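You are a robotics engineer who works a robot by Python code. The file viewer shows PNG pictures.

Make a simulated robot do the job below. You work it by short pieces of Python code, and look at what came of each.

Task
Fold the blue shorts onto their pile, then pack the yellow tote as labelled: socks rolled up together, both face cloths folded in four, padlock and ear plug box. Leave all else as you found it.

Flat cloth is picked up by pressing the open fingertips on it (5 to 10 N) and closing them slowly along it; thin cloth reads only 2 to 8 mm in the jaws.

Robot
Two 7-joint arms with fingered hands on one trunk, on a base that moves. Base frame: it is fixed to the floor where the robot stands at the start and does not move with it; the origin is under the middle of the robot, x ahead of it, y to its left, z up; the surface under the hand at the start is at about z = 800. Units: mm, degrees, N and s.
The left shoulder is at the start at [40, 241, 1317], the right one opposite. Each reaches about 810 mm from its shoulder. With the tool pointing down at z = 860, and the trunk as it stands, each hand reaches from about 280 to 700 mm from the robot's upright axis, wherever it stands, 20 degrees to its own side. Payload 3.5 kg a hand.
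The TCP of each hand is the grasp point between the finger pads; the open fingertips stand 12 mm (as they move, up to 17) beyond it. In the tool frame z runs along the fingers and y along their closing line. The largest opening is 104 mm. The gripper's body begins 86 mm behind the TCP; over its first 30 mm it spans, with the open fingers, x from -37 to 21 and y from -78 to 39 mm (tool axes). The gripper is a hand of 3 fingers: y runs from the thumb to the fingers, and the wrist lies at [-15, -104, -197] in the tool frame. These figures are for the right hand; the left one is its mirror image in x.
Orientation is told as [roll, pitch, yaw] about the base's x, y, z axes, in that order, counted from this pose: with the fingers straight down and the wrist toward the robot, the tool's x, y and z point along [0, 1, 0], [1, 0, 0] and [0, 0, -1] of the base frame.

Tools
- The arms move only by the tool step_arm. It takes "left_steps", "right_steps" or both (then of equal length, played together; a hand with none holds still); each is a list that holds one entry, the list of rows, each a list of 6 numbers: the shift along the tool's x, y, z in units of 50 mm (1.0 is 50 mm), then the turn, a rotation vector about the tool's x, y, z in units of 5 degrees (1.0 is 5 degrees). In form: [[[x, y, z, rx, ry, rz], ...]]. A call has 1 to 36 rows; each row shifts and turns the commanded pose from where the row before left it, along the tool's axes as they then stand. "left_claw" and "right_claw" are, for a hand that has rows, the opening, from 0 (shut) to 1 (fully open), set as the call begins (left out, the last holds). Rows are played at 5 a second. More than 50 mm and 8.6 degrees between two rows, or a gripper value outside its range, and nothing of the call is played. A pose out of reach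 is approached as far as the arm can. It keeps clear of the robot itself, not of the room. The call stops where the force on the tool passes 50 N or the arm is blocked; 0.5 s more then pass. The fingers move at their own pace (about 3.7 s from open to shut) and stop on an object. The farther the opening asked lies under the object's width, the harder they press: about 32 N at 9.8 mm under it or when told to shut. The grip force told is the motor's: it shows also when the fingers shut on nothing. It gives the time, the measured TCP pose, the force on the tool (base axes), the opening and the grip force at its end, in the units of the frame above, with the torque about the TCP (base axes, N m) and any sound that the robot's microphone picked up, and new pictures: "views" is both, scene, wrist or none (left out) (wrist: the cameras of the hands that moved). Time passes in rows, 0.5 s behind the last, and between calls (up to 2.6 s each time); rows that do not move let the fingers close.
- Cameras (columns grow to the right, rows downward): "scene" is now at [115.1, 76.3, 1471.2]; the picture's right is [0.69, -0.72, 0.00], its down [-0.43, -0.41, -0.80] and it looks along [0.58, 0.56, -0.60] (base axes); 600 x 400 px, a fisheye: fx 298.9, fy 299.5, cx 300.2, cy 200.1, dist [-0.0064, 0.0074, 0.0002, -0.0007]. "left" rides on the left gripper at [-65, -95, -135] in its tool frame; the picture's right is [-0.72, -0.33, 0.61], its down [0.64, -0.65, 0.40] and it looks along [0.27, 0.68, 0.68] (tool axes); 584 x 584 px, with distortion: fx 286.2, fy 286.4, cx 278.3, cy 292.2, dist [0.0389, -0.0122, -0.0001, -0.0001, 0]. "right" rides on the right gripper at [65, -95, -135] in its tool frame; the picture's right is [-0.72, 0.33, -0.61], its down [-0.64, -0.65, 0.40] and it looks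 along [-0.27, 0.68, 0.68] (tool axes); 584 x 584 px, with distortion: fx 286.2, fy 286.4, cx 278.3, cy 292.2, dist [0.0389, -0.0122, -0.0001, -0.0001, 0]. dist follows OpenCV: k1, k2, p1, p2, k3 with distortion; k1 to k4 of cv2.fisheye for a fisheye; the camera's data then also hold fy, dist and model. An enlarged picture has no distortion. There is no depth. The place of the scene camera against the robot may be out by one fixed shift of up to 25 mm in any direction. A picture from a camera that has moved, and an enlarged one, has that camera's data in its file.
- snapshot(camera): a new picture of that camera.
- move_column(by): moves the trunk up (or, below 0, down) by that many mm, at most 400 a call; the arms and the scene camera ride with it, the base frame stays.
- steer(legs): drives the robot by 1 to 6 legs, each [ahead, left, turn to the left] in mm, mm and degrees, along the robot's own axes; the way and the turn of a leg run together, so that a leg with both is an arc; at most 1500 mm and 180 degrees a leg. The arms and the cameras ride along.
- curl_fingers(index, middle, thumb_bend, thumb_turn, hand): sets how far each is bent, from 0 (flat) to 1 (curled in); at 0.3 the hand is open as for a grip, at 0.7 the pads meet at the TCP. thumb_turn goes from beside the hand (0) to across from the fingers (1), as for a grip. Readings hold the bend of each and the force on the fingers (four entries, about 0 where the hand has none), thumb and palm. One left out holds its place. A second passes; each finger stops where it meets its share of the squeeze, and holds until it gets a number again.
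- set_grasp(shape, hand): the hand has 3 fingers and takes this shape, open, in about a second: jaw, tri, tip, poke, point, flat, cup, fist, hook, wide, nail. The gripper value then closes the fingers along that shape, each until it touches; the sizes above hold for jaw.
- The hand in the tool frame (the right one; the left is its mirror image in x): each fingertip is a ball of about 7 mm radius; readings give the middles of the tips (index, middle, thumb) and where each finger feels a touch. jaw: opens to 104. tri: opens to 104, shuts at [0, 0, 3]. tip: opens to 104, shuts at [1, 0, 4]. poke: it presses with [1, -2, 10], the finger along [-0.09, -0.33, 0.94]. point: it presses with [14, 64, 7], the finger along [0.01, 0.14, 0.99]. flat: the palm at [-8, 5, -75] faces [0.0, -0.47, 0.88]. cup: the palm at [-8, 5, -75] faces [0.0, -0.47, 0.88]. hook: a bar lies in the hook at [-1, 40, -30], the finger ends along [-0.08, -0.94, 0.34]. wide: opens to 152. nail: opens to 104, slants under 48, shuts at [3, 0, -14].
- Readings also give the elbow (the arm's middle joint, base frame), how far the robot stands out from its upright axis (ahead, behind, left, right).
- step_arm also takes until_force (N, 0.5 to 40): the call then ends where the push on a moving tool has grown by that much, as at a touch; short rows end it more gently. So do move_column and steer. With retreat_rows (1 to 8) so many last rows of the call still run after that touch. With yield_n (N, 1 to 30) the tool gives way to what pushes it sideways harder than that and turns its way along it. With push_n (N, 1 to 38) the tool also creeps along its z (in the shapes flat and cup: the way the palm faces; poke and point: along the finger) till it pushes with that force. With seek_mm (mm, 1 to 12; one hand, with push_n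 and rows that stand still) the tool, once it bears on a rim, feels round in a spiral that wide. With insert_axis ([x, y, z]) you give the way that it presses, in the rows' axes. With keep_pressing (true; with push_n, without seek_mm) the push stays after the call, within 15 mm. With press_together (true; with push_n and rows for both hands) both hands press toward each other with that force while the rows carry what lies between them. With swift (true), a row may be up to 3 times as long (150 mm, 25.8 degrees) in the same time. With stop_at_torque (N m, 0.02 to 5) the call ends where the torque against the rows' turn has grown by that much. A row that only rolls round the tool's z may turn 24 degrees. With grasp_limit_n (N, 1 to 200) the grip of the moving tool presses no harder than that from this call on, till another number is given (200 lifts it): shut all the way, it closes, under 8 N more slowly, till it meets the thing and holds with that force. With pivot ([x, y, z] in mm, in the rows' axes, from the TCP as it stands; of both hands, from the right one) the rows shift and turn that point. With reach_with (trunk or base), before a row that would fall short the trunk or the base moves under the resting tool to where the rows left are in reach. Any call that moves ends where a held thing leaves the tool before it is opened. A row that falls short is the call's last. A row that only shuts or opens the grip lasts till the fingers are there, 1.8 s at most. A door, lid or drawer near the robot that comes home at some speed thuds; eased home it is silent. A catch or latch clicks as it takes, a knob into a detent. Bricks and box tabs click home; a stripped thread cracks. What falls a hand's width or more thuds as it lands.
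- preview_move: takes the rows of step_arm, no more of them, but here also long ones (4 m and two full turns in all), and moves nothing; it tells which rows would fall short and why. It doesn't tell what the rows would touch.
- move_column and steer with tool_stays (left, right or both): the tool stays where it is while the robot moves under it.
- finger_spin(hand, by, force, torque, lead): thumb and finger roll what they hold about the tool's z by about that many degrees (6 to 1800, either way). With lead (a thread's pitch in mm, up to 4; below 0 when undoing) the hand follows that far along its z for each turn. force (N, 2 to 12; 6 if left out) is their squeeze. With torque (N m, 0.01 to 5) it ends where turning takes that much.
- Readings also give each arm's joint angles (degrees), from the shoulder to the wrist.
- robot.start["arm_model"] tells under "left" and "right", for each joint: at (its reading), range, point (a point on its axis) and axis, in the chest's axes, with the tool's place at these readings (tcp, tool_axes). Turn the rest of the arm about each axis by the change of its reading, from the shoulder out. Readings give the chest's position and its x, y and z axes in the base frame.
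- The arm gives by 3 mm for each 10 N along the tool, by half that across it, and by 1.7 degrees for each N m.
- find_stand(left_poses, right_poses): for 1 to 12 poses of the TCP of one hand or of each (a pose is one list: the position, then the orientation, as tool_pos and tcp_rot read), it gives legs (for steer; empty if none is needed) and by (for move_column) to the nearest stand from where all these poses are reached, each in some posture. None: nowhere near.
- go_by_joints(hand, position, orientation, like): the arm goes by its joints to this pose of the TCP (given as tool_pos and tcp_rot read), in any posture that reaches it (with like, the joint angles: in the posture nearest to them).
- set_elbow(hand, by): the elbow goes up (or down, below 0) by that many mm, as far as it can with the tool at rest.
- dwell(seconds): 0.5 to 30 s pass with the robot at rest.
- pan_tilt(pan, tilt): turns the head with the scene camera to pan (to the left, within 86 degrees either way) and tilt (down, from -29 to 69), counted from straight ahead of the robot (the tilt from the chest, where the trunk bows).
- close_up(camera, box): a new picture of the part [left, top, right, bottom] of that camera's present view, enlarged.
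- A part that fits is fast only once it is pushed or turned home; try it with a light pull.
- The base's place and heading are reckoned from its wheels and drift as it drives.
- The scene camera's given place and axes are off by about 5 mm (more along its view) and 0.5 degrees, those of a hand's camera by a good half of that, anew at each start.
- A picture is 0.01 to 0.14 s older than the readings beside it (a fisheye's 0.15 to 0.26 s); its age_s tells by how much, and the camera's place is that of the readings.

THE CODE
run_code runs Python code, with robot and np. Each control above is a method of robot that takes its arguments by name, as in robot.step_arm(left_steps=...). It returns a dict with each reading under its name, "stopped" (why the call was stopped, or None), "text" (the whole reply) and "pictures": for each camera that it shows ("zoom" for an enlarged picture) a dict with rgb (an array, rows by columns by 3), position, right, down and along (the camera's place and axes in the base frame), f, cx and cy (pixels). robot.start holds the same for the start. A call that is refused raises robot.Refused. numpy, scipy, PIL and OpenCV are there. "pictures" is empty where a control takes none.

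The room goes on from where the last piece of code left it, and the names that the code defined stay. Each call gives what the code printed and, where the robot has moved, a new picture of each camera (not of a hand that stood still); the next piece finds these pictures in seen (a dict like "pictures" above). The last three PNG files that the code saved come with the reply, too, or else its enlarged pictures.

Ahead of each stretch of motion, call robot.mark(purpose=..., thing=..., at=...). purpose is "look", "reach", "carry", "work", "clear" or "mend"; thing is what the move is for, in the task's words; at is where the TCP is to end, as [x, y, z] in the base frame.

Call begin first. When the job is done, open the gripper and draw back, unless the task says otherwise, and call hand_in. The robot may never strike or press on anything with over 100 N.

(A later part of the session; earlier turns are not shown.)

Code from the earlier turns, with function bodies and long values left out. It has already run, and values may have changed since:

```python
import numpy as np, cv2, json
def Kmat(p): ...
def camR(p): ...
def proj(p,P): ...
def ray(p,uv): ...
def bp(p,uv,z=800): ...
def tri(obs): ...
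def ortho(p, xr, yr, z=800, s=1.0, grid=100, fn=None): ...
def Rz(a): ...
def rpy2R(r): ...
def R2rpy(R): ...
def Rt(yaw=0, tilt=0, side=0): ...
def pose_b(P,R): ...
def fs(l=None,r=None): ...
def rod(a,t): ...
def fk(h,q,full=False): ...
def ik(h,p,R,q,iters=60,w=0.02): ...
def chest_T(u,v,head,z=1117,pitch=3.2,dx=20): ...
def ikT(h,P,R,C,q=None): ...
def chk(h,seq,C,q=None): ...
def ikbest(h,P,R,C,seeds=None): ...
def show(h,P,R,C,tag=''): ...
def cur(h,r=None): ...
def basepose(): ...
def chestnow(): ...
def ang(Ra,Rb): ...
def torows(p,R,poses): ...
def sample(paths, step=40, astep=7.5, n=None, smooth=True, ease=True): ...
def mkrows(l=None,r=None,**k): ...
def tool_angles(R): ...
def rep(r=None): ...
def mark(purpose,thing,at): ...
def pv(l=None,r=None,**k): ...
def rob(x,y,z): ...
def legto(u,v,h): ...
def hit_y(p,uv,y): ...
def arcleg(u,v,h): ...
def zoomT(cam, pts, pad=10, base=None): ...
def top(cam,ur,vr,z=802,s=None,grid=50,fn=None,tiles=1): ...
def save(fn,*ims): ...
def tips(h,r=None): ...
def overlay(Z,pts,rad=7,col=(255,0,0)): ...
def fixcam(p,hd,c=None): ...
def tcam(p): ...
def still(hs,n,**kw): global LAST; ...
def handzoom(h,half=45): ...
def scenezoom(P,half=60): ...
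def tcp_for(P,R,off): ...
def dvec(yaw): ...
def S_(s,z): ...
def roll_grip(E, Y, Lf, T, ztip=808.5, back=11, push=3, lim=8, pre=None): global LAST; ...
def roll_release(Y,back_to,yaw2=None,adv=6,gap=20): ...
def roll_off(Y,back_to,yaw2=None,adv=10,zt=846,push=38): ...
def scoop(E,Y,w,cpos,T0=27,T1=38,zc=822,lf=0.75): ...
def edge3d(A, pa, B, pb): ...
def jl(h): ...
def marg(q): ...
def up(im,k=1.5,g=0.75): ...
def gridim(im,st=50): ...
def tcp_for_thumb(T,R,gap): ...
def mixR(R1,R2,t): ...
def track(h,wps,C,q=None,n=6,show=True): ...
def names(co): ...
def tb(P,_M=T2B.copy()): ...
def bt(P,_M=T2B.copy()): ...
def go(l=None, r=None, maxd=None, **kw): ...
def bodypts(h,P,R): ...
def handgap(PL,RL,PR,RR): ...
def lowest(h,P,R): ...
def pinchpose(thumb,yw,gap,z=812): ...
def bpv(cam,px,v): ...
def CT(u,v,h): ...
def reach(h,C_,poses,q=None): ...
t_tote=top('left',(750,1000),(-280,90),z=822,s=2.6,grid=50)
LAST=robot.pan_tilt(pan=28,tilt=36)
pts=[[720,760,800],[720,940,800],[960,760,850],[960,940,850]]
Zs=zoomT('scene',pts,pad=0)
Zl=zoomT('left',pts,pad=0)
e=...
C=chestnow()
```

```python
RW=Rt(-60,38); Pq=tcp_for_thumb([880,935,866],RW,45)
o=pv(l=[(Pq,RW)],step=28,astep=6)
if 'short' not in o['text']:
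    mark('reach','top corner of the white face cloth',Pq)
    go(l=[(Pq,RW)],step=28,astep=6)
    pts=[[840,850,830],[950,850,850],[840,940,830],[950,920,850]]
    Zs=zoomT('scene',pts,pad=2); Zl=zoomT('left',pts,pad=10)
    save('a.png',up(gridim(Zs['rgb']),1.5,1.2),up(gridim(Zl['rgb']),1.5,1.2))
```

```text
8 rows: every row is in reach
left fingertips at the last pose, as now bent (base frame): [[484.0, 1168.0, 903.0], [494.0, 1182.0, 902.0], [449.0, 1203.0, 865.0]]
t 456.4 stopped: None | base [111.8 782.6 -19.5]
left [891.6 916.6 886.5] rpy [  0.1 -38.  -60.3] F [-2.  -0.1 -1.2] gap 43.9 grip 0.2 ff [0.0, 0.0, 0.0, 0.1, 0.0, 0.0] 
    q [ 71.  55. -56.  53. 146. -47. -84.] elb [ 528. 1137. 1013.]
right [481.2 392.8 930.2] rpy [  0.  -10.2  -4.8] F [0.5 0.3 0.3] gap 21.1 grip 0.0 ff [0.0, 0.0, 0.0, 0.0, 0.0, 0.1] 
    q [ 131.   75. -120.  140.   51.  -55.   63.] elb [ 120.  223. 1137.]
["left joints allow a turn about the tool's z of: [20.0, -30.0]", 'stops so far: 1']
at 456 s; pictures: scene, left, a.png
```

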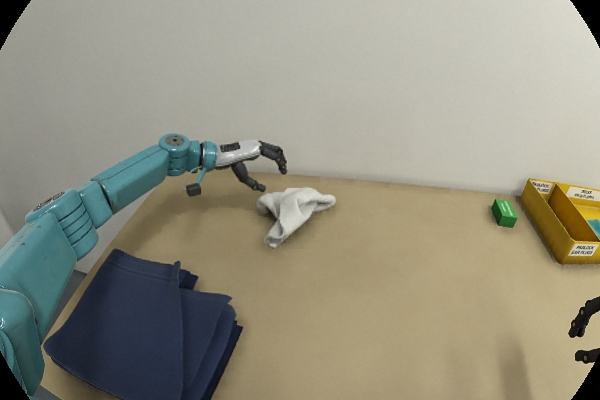

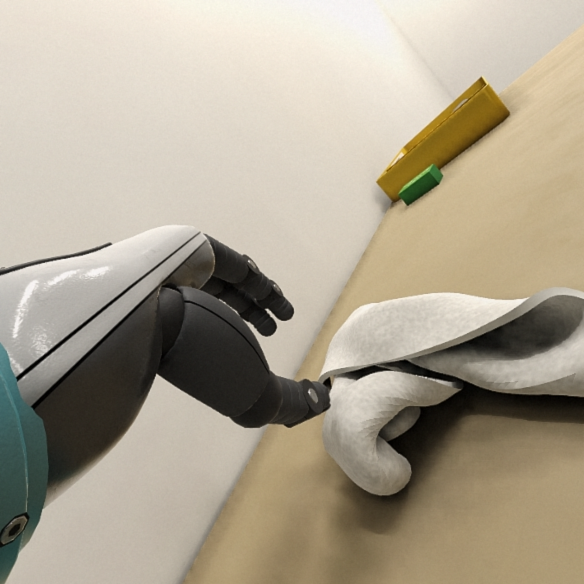

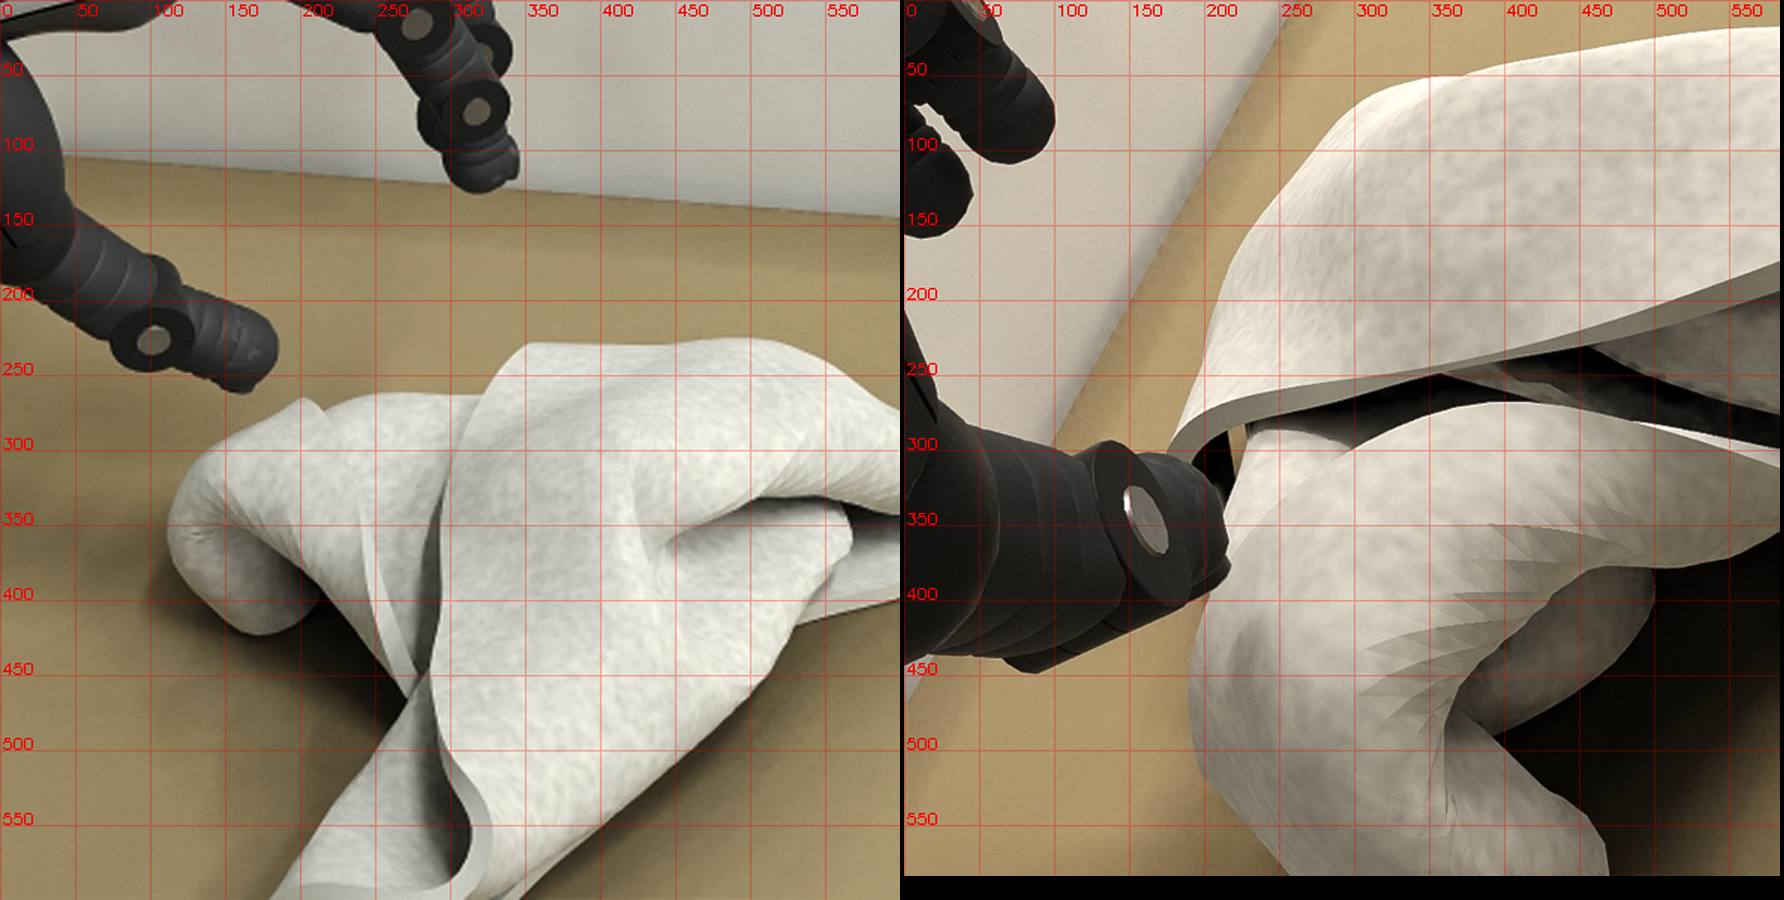

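```python
Zl2=zoomT('left',[[905,885,850],[950,885,800],[920,920,830],[920,860,830]],pad=6)
Zr2=zoomT('right',[[750,880,800],[960,900,850],[950,760,800]],pad=2)
save('a.png',up(gridim(Zl2['rgb']),1.4,0.7),up(Zr2['rgb'],1.4,1.2))
e=edge3d(Zs,[(294,400),(294,350),(300,305),(315,270),(335,242),(352,229)],Zl,[(584,174),(500,205),(420,228),(350,243),(280,254),(230,264),(200,274),(180,290)])
print(np.round(e,1))
```

```text
[[843.4 888.5 836.2   0. ]
 [862.3 892.4 840.    0.2]
 [880.5 894.1 843.8   0. ]
 [897.8 892.9 845.    0. ]
 [917.6 890.5 842.5   0. ]
 [927.4 886.8 839.8   2.6]]
at 456 s; pictures: a.png
```

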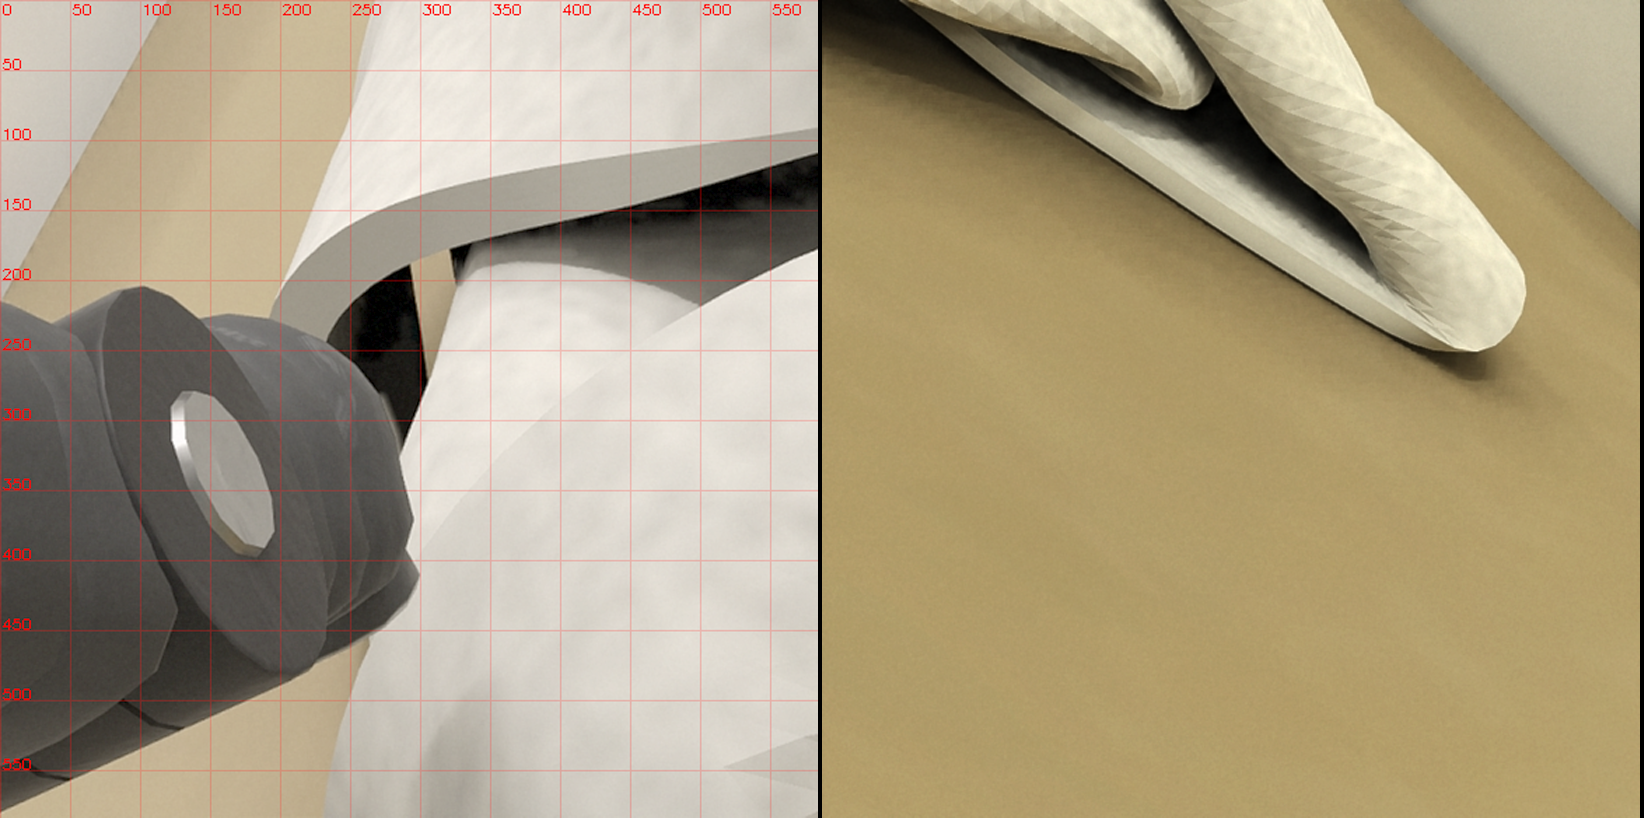

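```python
RW=Rt(-55,40); Pq=tcp_for_thumb([934,918,836],RW,44)
Lp=[(Pq+[-8,6,18],RW),(Pq,RW)]
o=pv(l=Lp,step=16,astep=6)
if 'short' not in o['text']:
    mark('reach','top corner of the white face cloth',Pq)
    go(l=Lp,step=16,astep=6)
    pts=[[890,860,810],[965,860,860],[890,930,830],[965,920,810]]
    Zs=zoomT('scene',pts,pad=2); Zl=zoomT('left',pts,pad=10)
    save('a.png',up(gridim(Zs['rgb']),1.5,1.2),up(gridim(Zl['rgb']),1.5,0.9))
    print(tips('left'))
```

```text
5 rows: every row is in reach
left fingertips at the last pose, as now bent (base frame): [[542.0, 1177.0, 874.0], [550.0, 1192.0, 873.0], [504.0, 1208.0, 835.0]]
t 458.1 stopped: None | base [111.8 782.6 -19.5]
left [944.5 899.9 857.1] rpy [ -0.2 -39.8 -54.6] F [-2.1 -0.8 -1.3] gap 43.9 grip 0.0 ff [0.2, 0.0, 0.0, 0.0, 0.1, 0.0] 
    q [ 81.  32. -49.  10. 141. -59. -98.] elb [ 575. 1027. 1021.]
right [481.1 392.9 930.1] rpy [  0.  -10.2  -4.8] F [0.2 0.5 0.7] gap 21.1 grip 0.1 ff [0.1, 0.0, 0.0, 0.0, 0.0, 0.1] 
    q [ 130.   75. -120.  140.   51.  -55.   63.] elb [ 121.  223. 1138.]
["left joints allow a turn about the tool's z of: [0.0, 0.0]", 'stops so far: 1']
[[954.7 874.8 873.9]
 [968.2 885.4 873.4]
 [931.8 917.1 835.5]]
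at 458 s; pictures: scene, left, a.png
```

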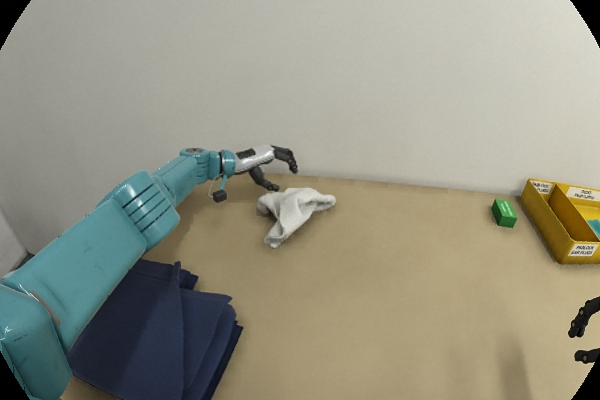

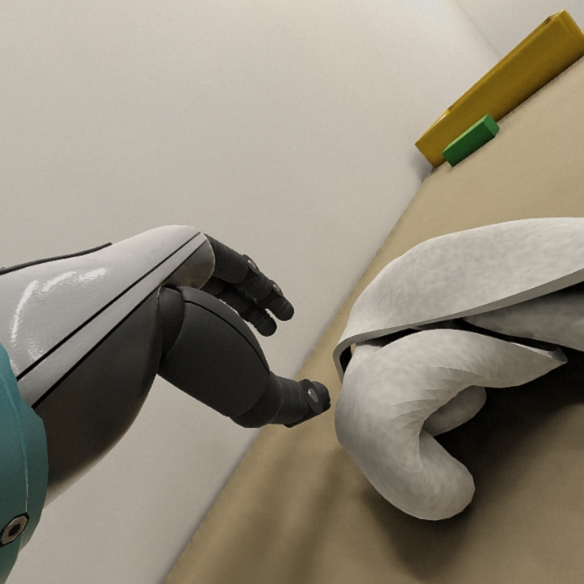

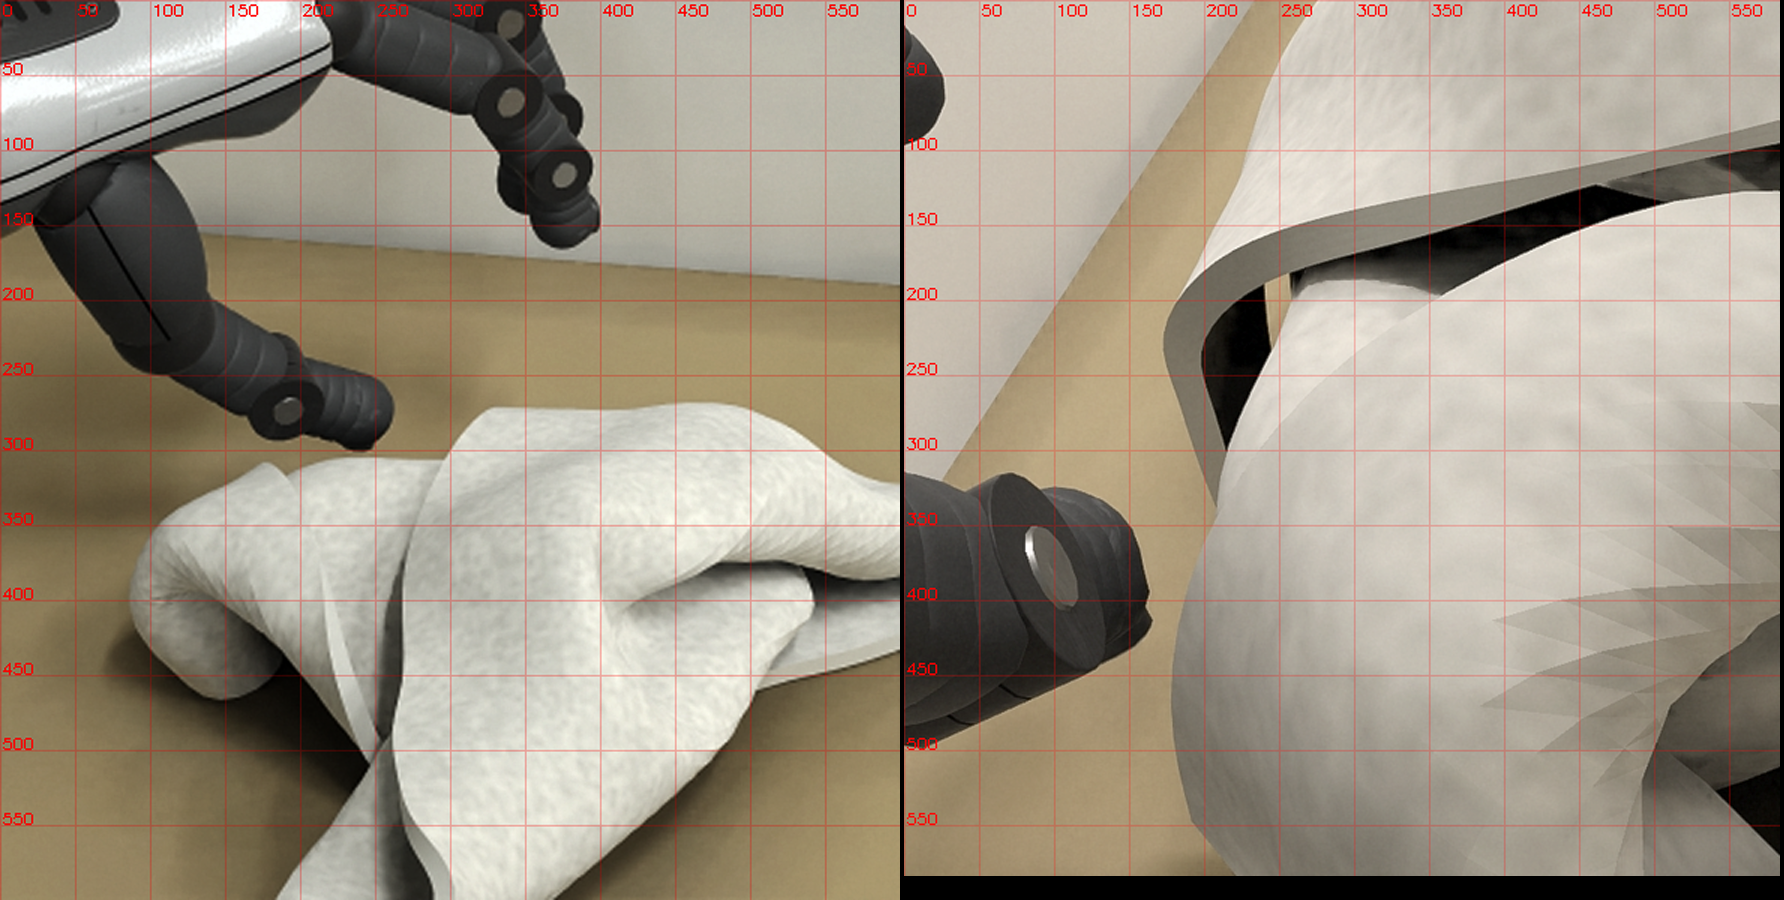

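```python
print(Zl['position'])
for px in [(330,143),(250,157),(195,187),(172,230),(190,290),(208,338),(250,178),(215,203),(198,240),(213,295)]: print(px,np.round(bpv(Zl,px,888.5),1))
print('hump',[np.round(bp(Zs,(270,305),z)[0],1) for z in (820,830,838)])
for px in [(265,190),(245,230),(222,285)]: print('hump sil',px,[np.round(bpv(Zl,px,v_),1) for v_ in (880,895)])
print('lobe',[np.round(bp(Zs,(178,308),z)[0],1) for z in (830,840,850)])
for px in [(213,335),(180,440),(280,240)]: print('lobe sil',px,[np.round(bpv(Zl,px,v_),1) for v_ in (915,930)])
print('lower edge of the hanging part',[np.round(bpv(Zl,(241,205),v_),1) for v_ in (880,865,850)])
```

```text
[799.8 992.5 899.6]
(330, 143) [894.2 888.5 840.4]
(250, 157) [907.1 888.5 842.6]
(195, 187) [920.2 888.5 841.1]
(172, 230) [931.5 888.5 835.3]
(190, 290) [938.9 888.5 823.5]
(208, 338) [944.4 888.5 813.3]
(250, 178) [910.  888.5 839.4]
(215, 203) [919.4 888.5 837.4]
(198, 240) [928.4 888.5 832.2]
(213, 295) [935.2 888.5 821.5]
hump [array([936.6, 908.2, 820. ]), array([922.6, 904.8, 830. ]), array([911.3, 902.1, 838. ])]
hump sil (265, 190) [array([918.4, 880. , 831.7]), array([902.6, 895. , 840.8])]
hump sil (245, 230) [array([928.2, 880. , 825.9]), array([911.1, 895. , 835.7])]
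hump sil (222, 285) [array([942.5, 880. , 816.7]), array([923.5, 895. , 827.8])]
lobe [array([916.4, 934.2, 830. ]), array([902.5, 930.1, 840. ]), array([888.6, 926. , 850. ])]
lobe sil (213, 335) [array([906.4, 915. , 835.6]), array([885.7, 930. , 848. ])]
lobe sil (180, 440) [array([929.8, 915. , 818.6]), array([904.6, 930. , 834.3])]
lobe sil (280, 240) [array([885.1, 915. , 846.3]), array([868.6, 930. , 856.6])]
lower edge of the hanging part [array([924.8, 880. , 830.5]), array([941.5, 865. , 821.3]), array([958.1, 850. , 812.1])]
at 458 s; pictures: none, as the robot has not moved
```

```python
RW=Rt(-80,36); Pq=tcp_for_thumb([785,920,838],RW,44)
pl,Rl=cur('left')
Lp=[(pl+[-12,8,32],Rt(-60,38)),(Pq+[25,10,35],Rt(-76,36)),(Pq,RW)]
print([np.round(a) for a,_ in bodypts('left',Pq,RW)])
o=pv(l=Lp,step=24,astep=6)
if 'short' not in o['text']:
    mark('reach','edge of the white face cloth',Pq)
    go(l=Lp,step=24,astep=6)
    pts=[[745,850,800],[840,850,840],[745,925,800],[840,925,840]]
    Zs=zoomT('scene',pts,pad=2); Zl=zoomT('left',pts,pad=5)
    save('a.png',up(gridim(Zs['rgb']),1.5,1.2),up(gridim(Zl['rgb']),1.5,0.9))
    print(tips('left'))
```

```text
[array([789., 898., 858.]), array([780., 949., 894.]), array([779., 999., 920.]), array([ 769., 1097.,  956.]), array([ 698., 1040.,  911.]), array([ 730., 1061.,  931.])]
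10 rows: every row is in reach
left fingertips at the last pose, as now bent (base frame): [[390.0, 1108.0, 872.0], [404.0, 1118.0, 872.0], [368.0, 1154.0, 837.0]]
t 460.6 stopped: None | base [111.8 782.6 -19.5]
left [789.1 898.7 857. ] rpy [  0.3 -36.2 -80.2] F [-1.9 -0.4 -0.3] gap 43.9 grip 0.1 ff [0.0, 0.0, 0.0, 0.1, 0.0, 0.0] 
    q [ 58.  59. -46.  66. 143. -61. -88.] elb [ 500. 1163.  993.]
right [481.1 392.9 930.3] rpy [  0.  -10.2  -4.8] F [0.5 0.7 0.6] gap 21.1 grip 0.1 ff [0.1, 0.0, 0.0, 0.0, 0.1, 0.0] 
    q [ 131.   75. -120.  140.   51.  -55.   63.] elb [ 120.  223. 1137.]
["left joints allow a turn about the tool's z of: [50.0, -40.0]", 'stops so far: 1']
[[787.7 870.7 872.1]
 [804.4 874.5 871.7]
 [784.9 921.1 836.8]]
at 461 s; pictures: scene, left, a.png
```

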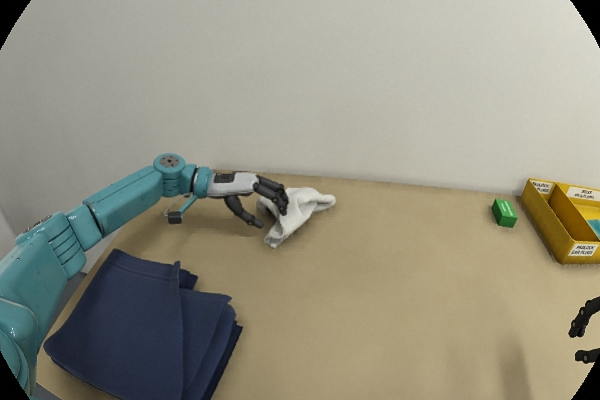

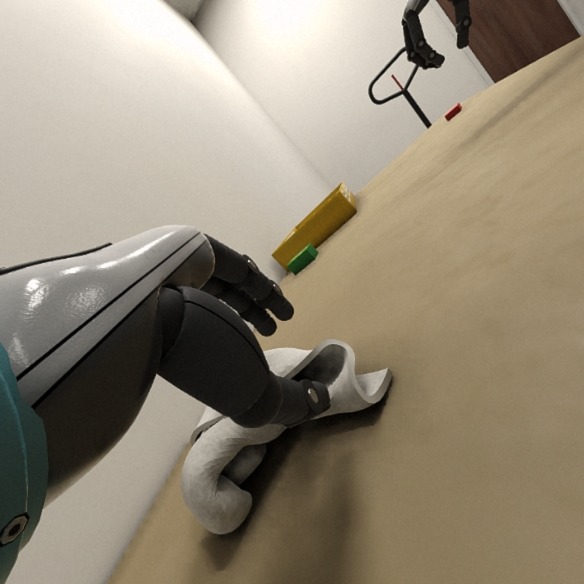

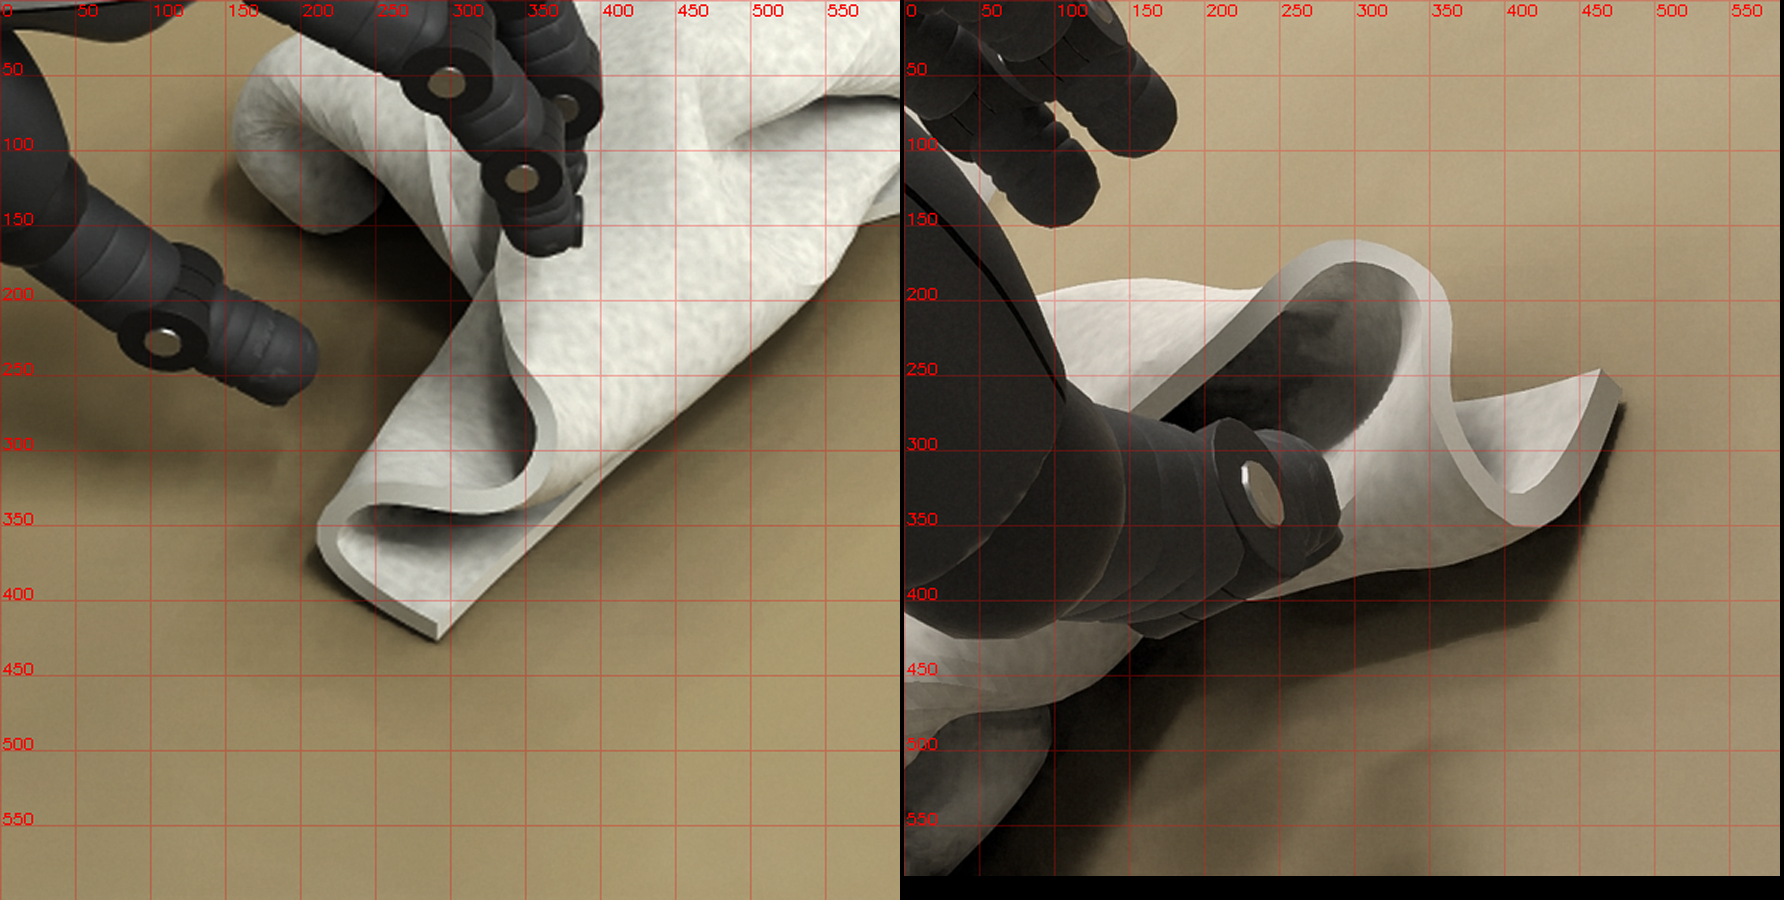

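```python
pl_up=[(160,270),(200,237),(240,197),(270,175),(300,167),(330,175),(350,200)]
e=edge3d(Zs,[(331,200),(335,225),(347,248),(360,268),(364,290),(358,315)],Zl,pl_up+[(354,230),(357,270)])
print(np.round(e,1))
e=edge3d(Zs,[(340,330),(310,335),(270,328),(240,332),(218,358),(250,395)],Zl,[(354,230),(357,270),(368,305),(390,335),(415,340),(440,320),(455,285)])
print(np.round(e,1))
print('W1',tri([(Zs,(291,416)),(Zl,(464,246))]))
print(proj(Zs,tips('left')[2]),proj(Zl,tips('left')[2]))
```

```text
[[813.5 884.1 835.5   0.2]
 [803.7 880.9 835.1   0. ]
 [794.9 875.6 834.8   0. ]
 [788.4 870.7 833.6   0.2]
 [781.9 868.3 831.6   0.2]
 [775.9 868.9 827.7   0.2]]
[[777.9 875.4 815.8   5.4]
 [773.7 882.6 818.8   2.6]
 [769.  892.4 824.4   2.6]
 [764.9 899.3 827.4   0. ]
 [770.5 908.1 811.2   0. ]
 [768.  899.1 800.6   0. ]]
W1 (array([756.9, 885. , 804.1]), [1.1, 1.1])
[[178.5 249.9]] [[230.9 323. ]]
at 461 s; pictures: none, as the robot has not moved
```

```python
pl,Rl=cur('left'); offL=pl-tips('left')[2]
wps=[np.array(w,float)+offL for w in ([797,897,827],[802,871,823.5])]
mark('reach','edge of the white face cloth',wps[-1])
go(l=[(w,RW) for w in wps],step=8)
Zs=zoomT('scene',pts,pad=2); Zl=zoomT('left',pts,pad=5)
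save('a.png',up(Zs['rgb'],1.3,1.1),up(Zl['rgb'],1.3,0.8))
print(tips('left'))
```

```text
t 462.6 stopped: None | base [111.8 782.6 -19.5]
left [806.8 848.3 843.9] rpy [ -0.2 -35.9 -80.1] F [-1.7  0.3 -0.5] gap 43.9 grip 0.1 ff [0.0, 0.0, 0.0, 0.0, 0.1, 0.1] 
    q [ 63.  51. -51.  60. 140. -58. -87.] elb [ 522. 1127.  984.]
right [481.1 392.9 930.3] rpy [  0.  -10.2  -4.8] F [0.5 0.7 0.8] gap 21.1 grip 0.1 ff [0.0, 0.1, 0.0, 0.0, 0.0, 0.0] 
    q [ 131.   75. -120.  140.   51.  -55.   63.] elb [ 120.  223. 1137.]
["left joints allow a turn about the tool's z of: [30.0, -40.0]", 'stops so far: 1']
[[805.4 820.2 858.9]
 [822.1 824.1 858.4]
 [802.5 870.8 823.8]]
at 463 s; pictures: scene, left, a.png
```

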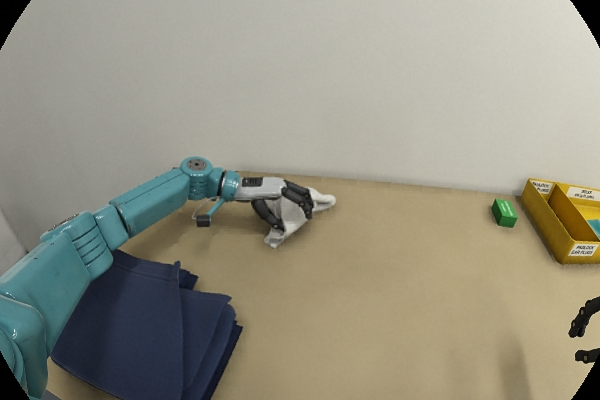

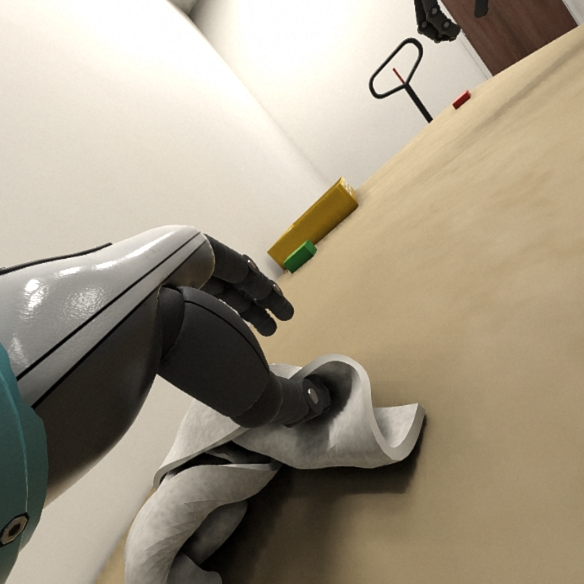

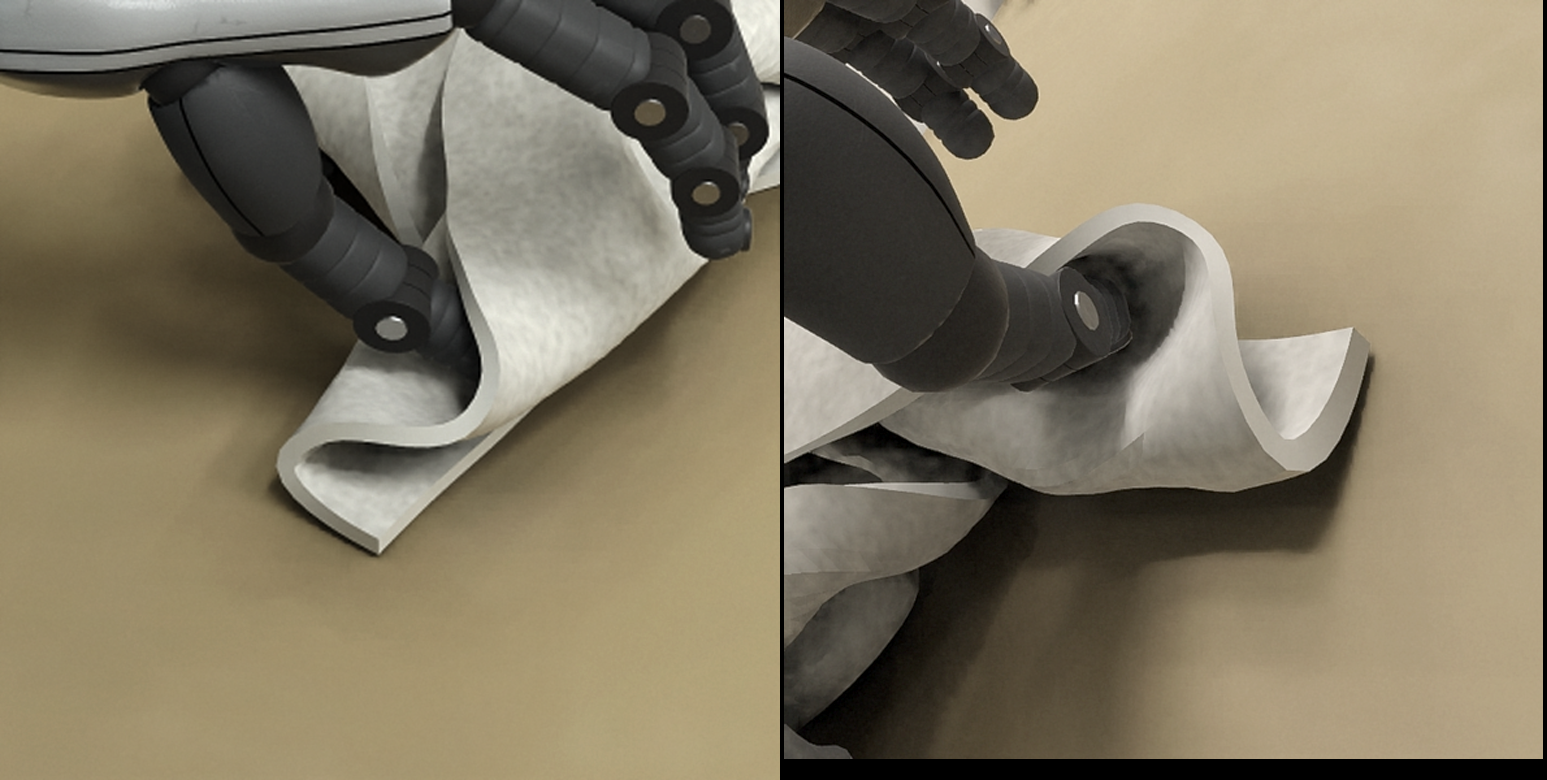

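```python
mark('reach','edge of the white face cloth',[804,858,836])
go(l=[([804,858,836],RW)],lc=0.0,n=8,ease=False,hold=3,grasp_limit_n=22)
print(LAST['left_fingertips'])
z1=handzoom('left',50)
Lp=[([795,872,880],Rt(-78,34)),([740,880,945],Rt(-70,28))]
mark('work','white face cloth: open the heap',Lp[-1][0])
go(l=Lp,step=20,astep=4)
pts=[[680,760,800],[680,960,800],[940,760,850],[740,900,960]]
Zs=zoomT('scene',pts,pad=2)
save('a.png',up(z1,1.2,0.9),up(Zs['rgb'],1.4,1.1))
```

```text
t 465.3 stopped: None | base [111.8 782.6 -19.5]
left [804.7 858.2 836.2] rpy [ -0.1 -35.9 -79.6] F [-1.4 -1.  -0.8] gap 0.0 grip 22.5 ff [0.0, 0.0, 0.1, 0.0, 0.0, 0.1] 
    q [ 61.  52. -50.  60. 141. -58. -88.] elb [ 518. 1132.  981.]
right [481.1 392.9 930.2] rpy [  0.  -10.2  -4.8] F [0.5 0.4 0.9] gap 21.1 grip 0.0 ff [0.0, 0.0, 0.0, 0.0, 0.1, 0.0] 
    q [ 131.   75. -120.  140.   51.  -55.   63.] elb [ 120.  223. 1137.]
['left_mean force: [-1.02, -1.26, -0.55]', 'right_mean force: [0.31, 0.7, 0.69]', "left joints allow a turn about the tool's z of: [30.0, -40.0]", 'stops so far: 1']
[[-4.8, 7.4, 4.5], [13.3, 0.9, 4.4], [0.6, -7.2, 5.2]]
t 467.5 stopped: None | base [111.8 782.6 -19.5]
left [739.8 880.  944.1] rpy [  0.2 -28.2 -70.3] F [-1.1 -0.3 -1.6] gap 0.0 grip 22.2 ff [0.0, 0.1, 0.0, 0.1, 0.1, 0.0] 
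    q [ 68.  77. -55. 101. 128. -39. -51.] elb [ 462. 1220. 1064.]
right [481.3 392.8 930. ] rpy [  0.  -10.2  -4.8] F [0.6 0.5 0.2] gap 21.1 grip 0.1 ff [0.0, 0.0, 0.0, 0.0, 0.1, 0.0] 
    q [ 131.   75. -120.  140.   51.  -55.   63.] elb [ 120.  223. 1137.]
["left joints allow a turn about the tool's z of: [150.0, -10.0]", 'stops so far: 1']
at 468 s; pictures: scene, left, a.png
```

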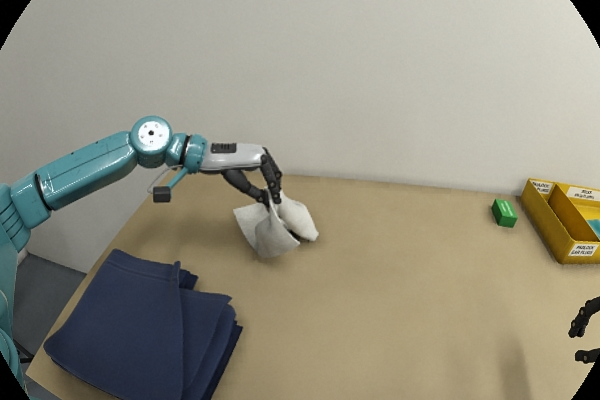

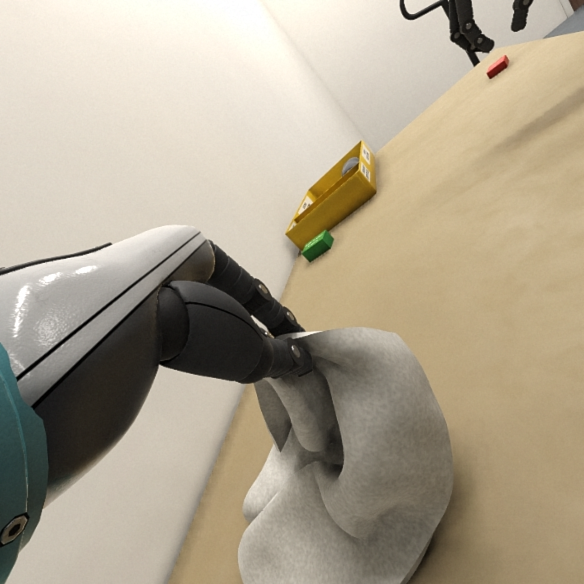

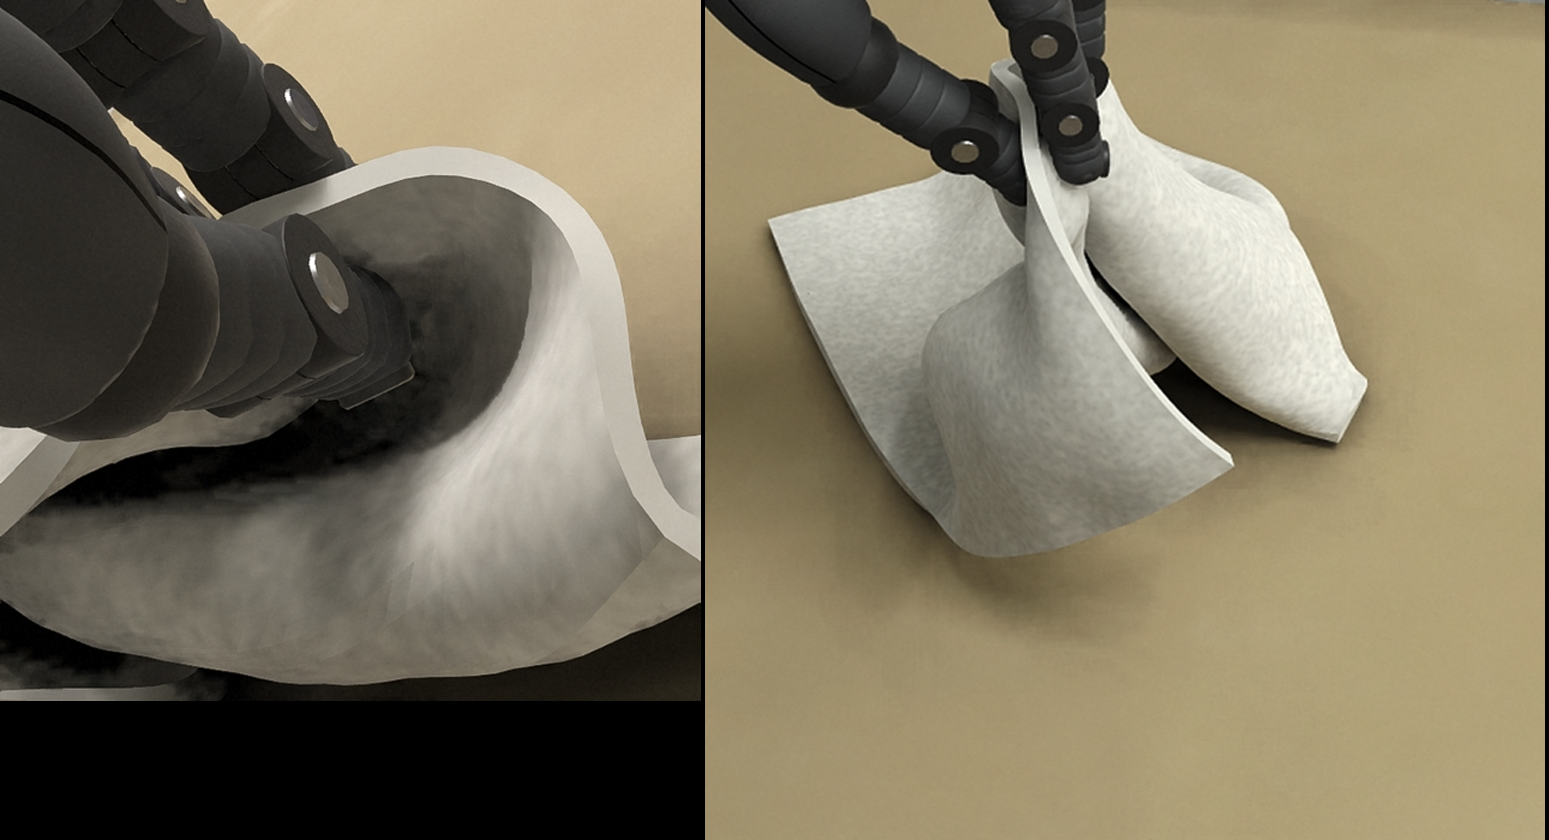

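```python
Zs=zoomT('scene',[[650,780,860],[650,900,860],[760,900,970],[860,990,800],[800,800,800]],pad=2)
Zl=tcam(robot.close_up(camera='left',box=[220,310,494,584])['pictures']['zoom'])
Zr=zoomT('right',[[650,780,800],[700,900,960],[900,800,800]],pad=2)
save('a.png',up(gridim(Zs['rgb']),1.4,1.1),up(gridim(Zl['rgb']),1.4,0.9))
save('b.png',up(gridim(Zr['rgb']),1.2,1.1))
```

```text
at 468 s; pictures: a.png, b.png
```

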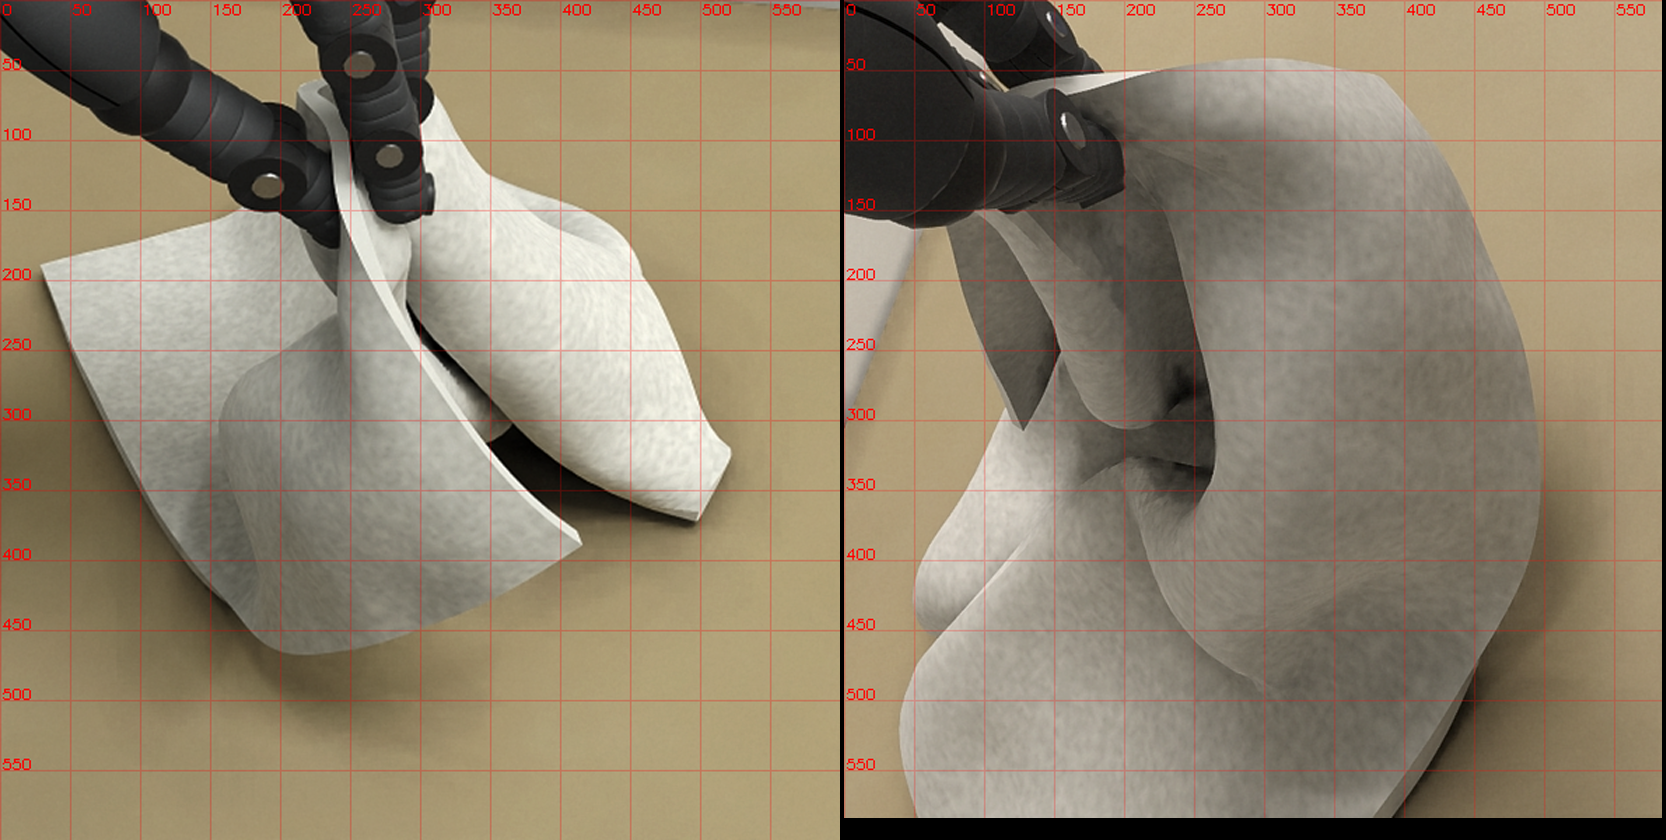

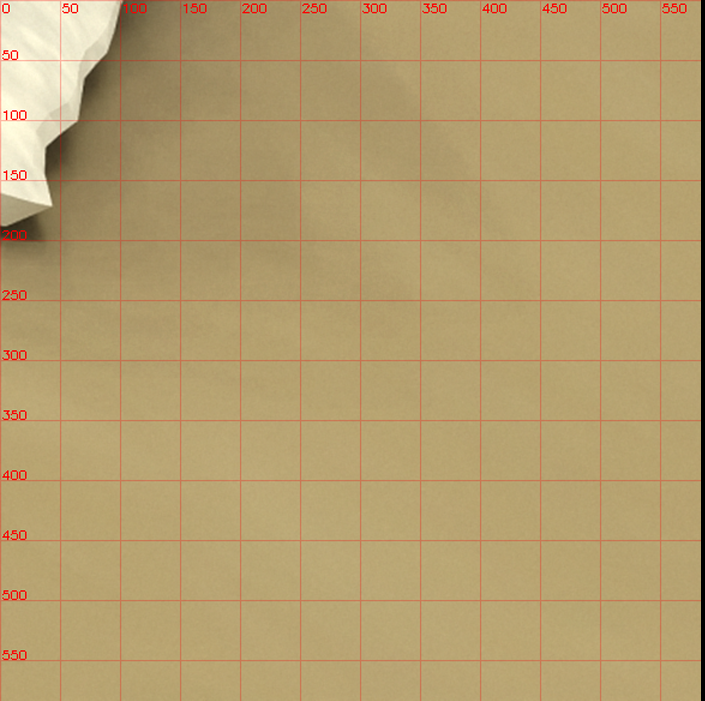

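```python
print('W1',tri([(Zs,(415,389)),(Zl,(383,54))]))
print(np.round(edge3d(Zs,[(370,355),(320,295),(275,225),(245,160)],Zl,[(383,54),(340,45),(300,42),(260,44),(220,51),(160,67)]),1))
print(np.round(edge3d(Zs,[(370,418),(320,443),(260,462),(215,467),(180,450)],Zl,[(383,54),(420,100),(450,160),(480,230),(497,320),(490,390),(460,460)]),1))
print('W4',bp(Zs,(29,189),805),'edge',bp(Zs,(75,295),805),bp(Zs,(130,395),805),'other',bp(Zs,(110,168),805),bp(Zs,(170,148),805))
print('W3?',bp(Zs,(498,366),805))
```

```text
W1 (array([705.9, 822.8, 874.5]), [0.2, 0.2])
[[703.4 836.1 889.5   0.2]
 [705.3 851.1 910.2   0. ]
 [712.2 865.3 929.7   0.2]
 [724.9 876.5 943.1   0. ]]
[[701.2 836.2 864.7   0. ]
 [700.1 852.3 852.3   0. ]
 [699.8 872.3 840.6   0. ]
 [704.4 889.1 830.7   0. ]
 [699.8 898.6 842.2   0.2]]
W4 [[ 868.4 1014.   805. ]] edge [[806.5 973.5 805. ]] [[756.7 936.3 805. ]] other [[887.7 984.4 805. ]] [[905.5 962.7 805. ]]
W3? [[791.8 805.2 805. ]]
at 468 s; pictures: none, as the robot has not moved
```

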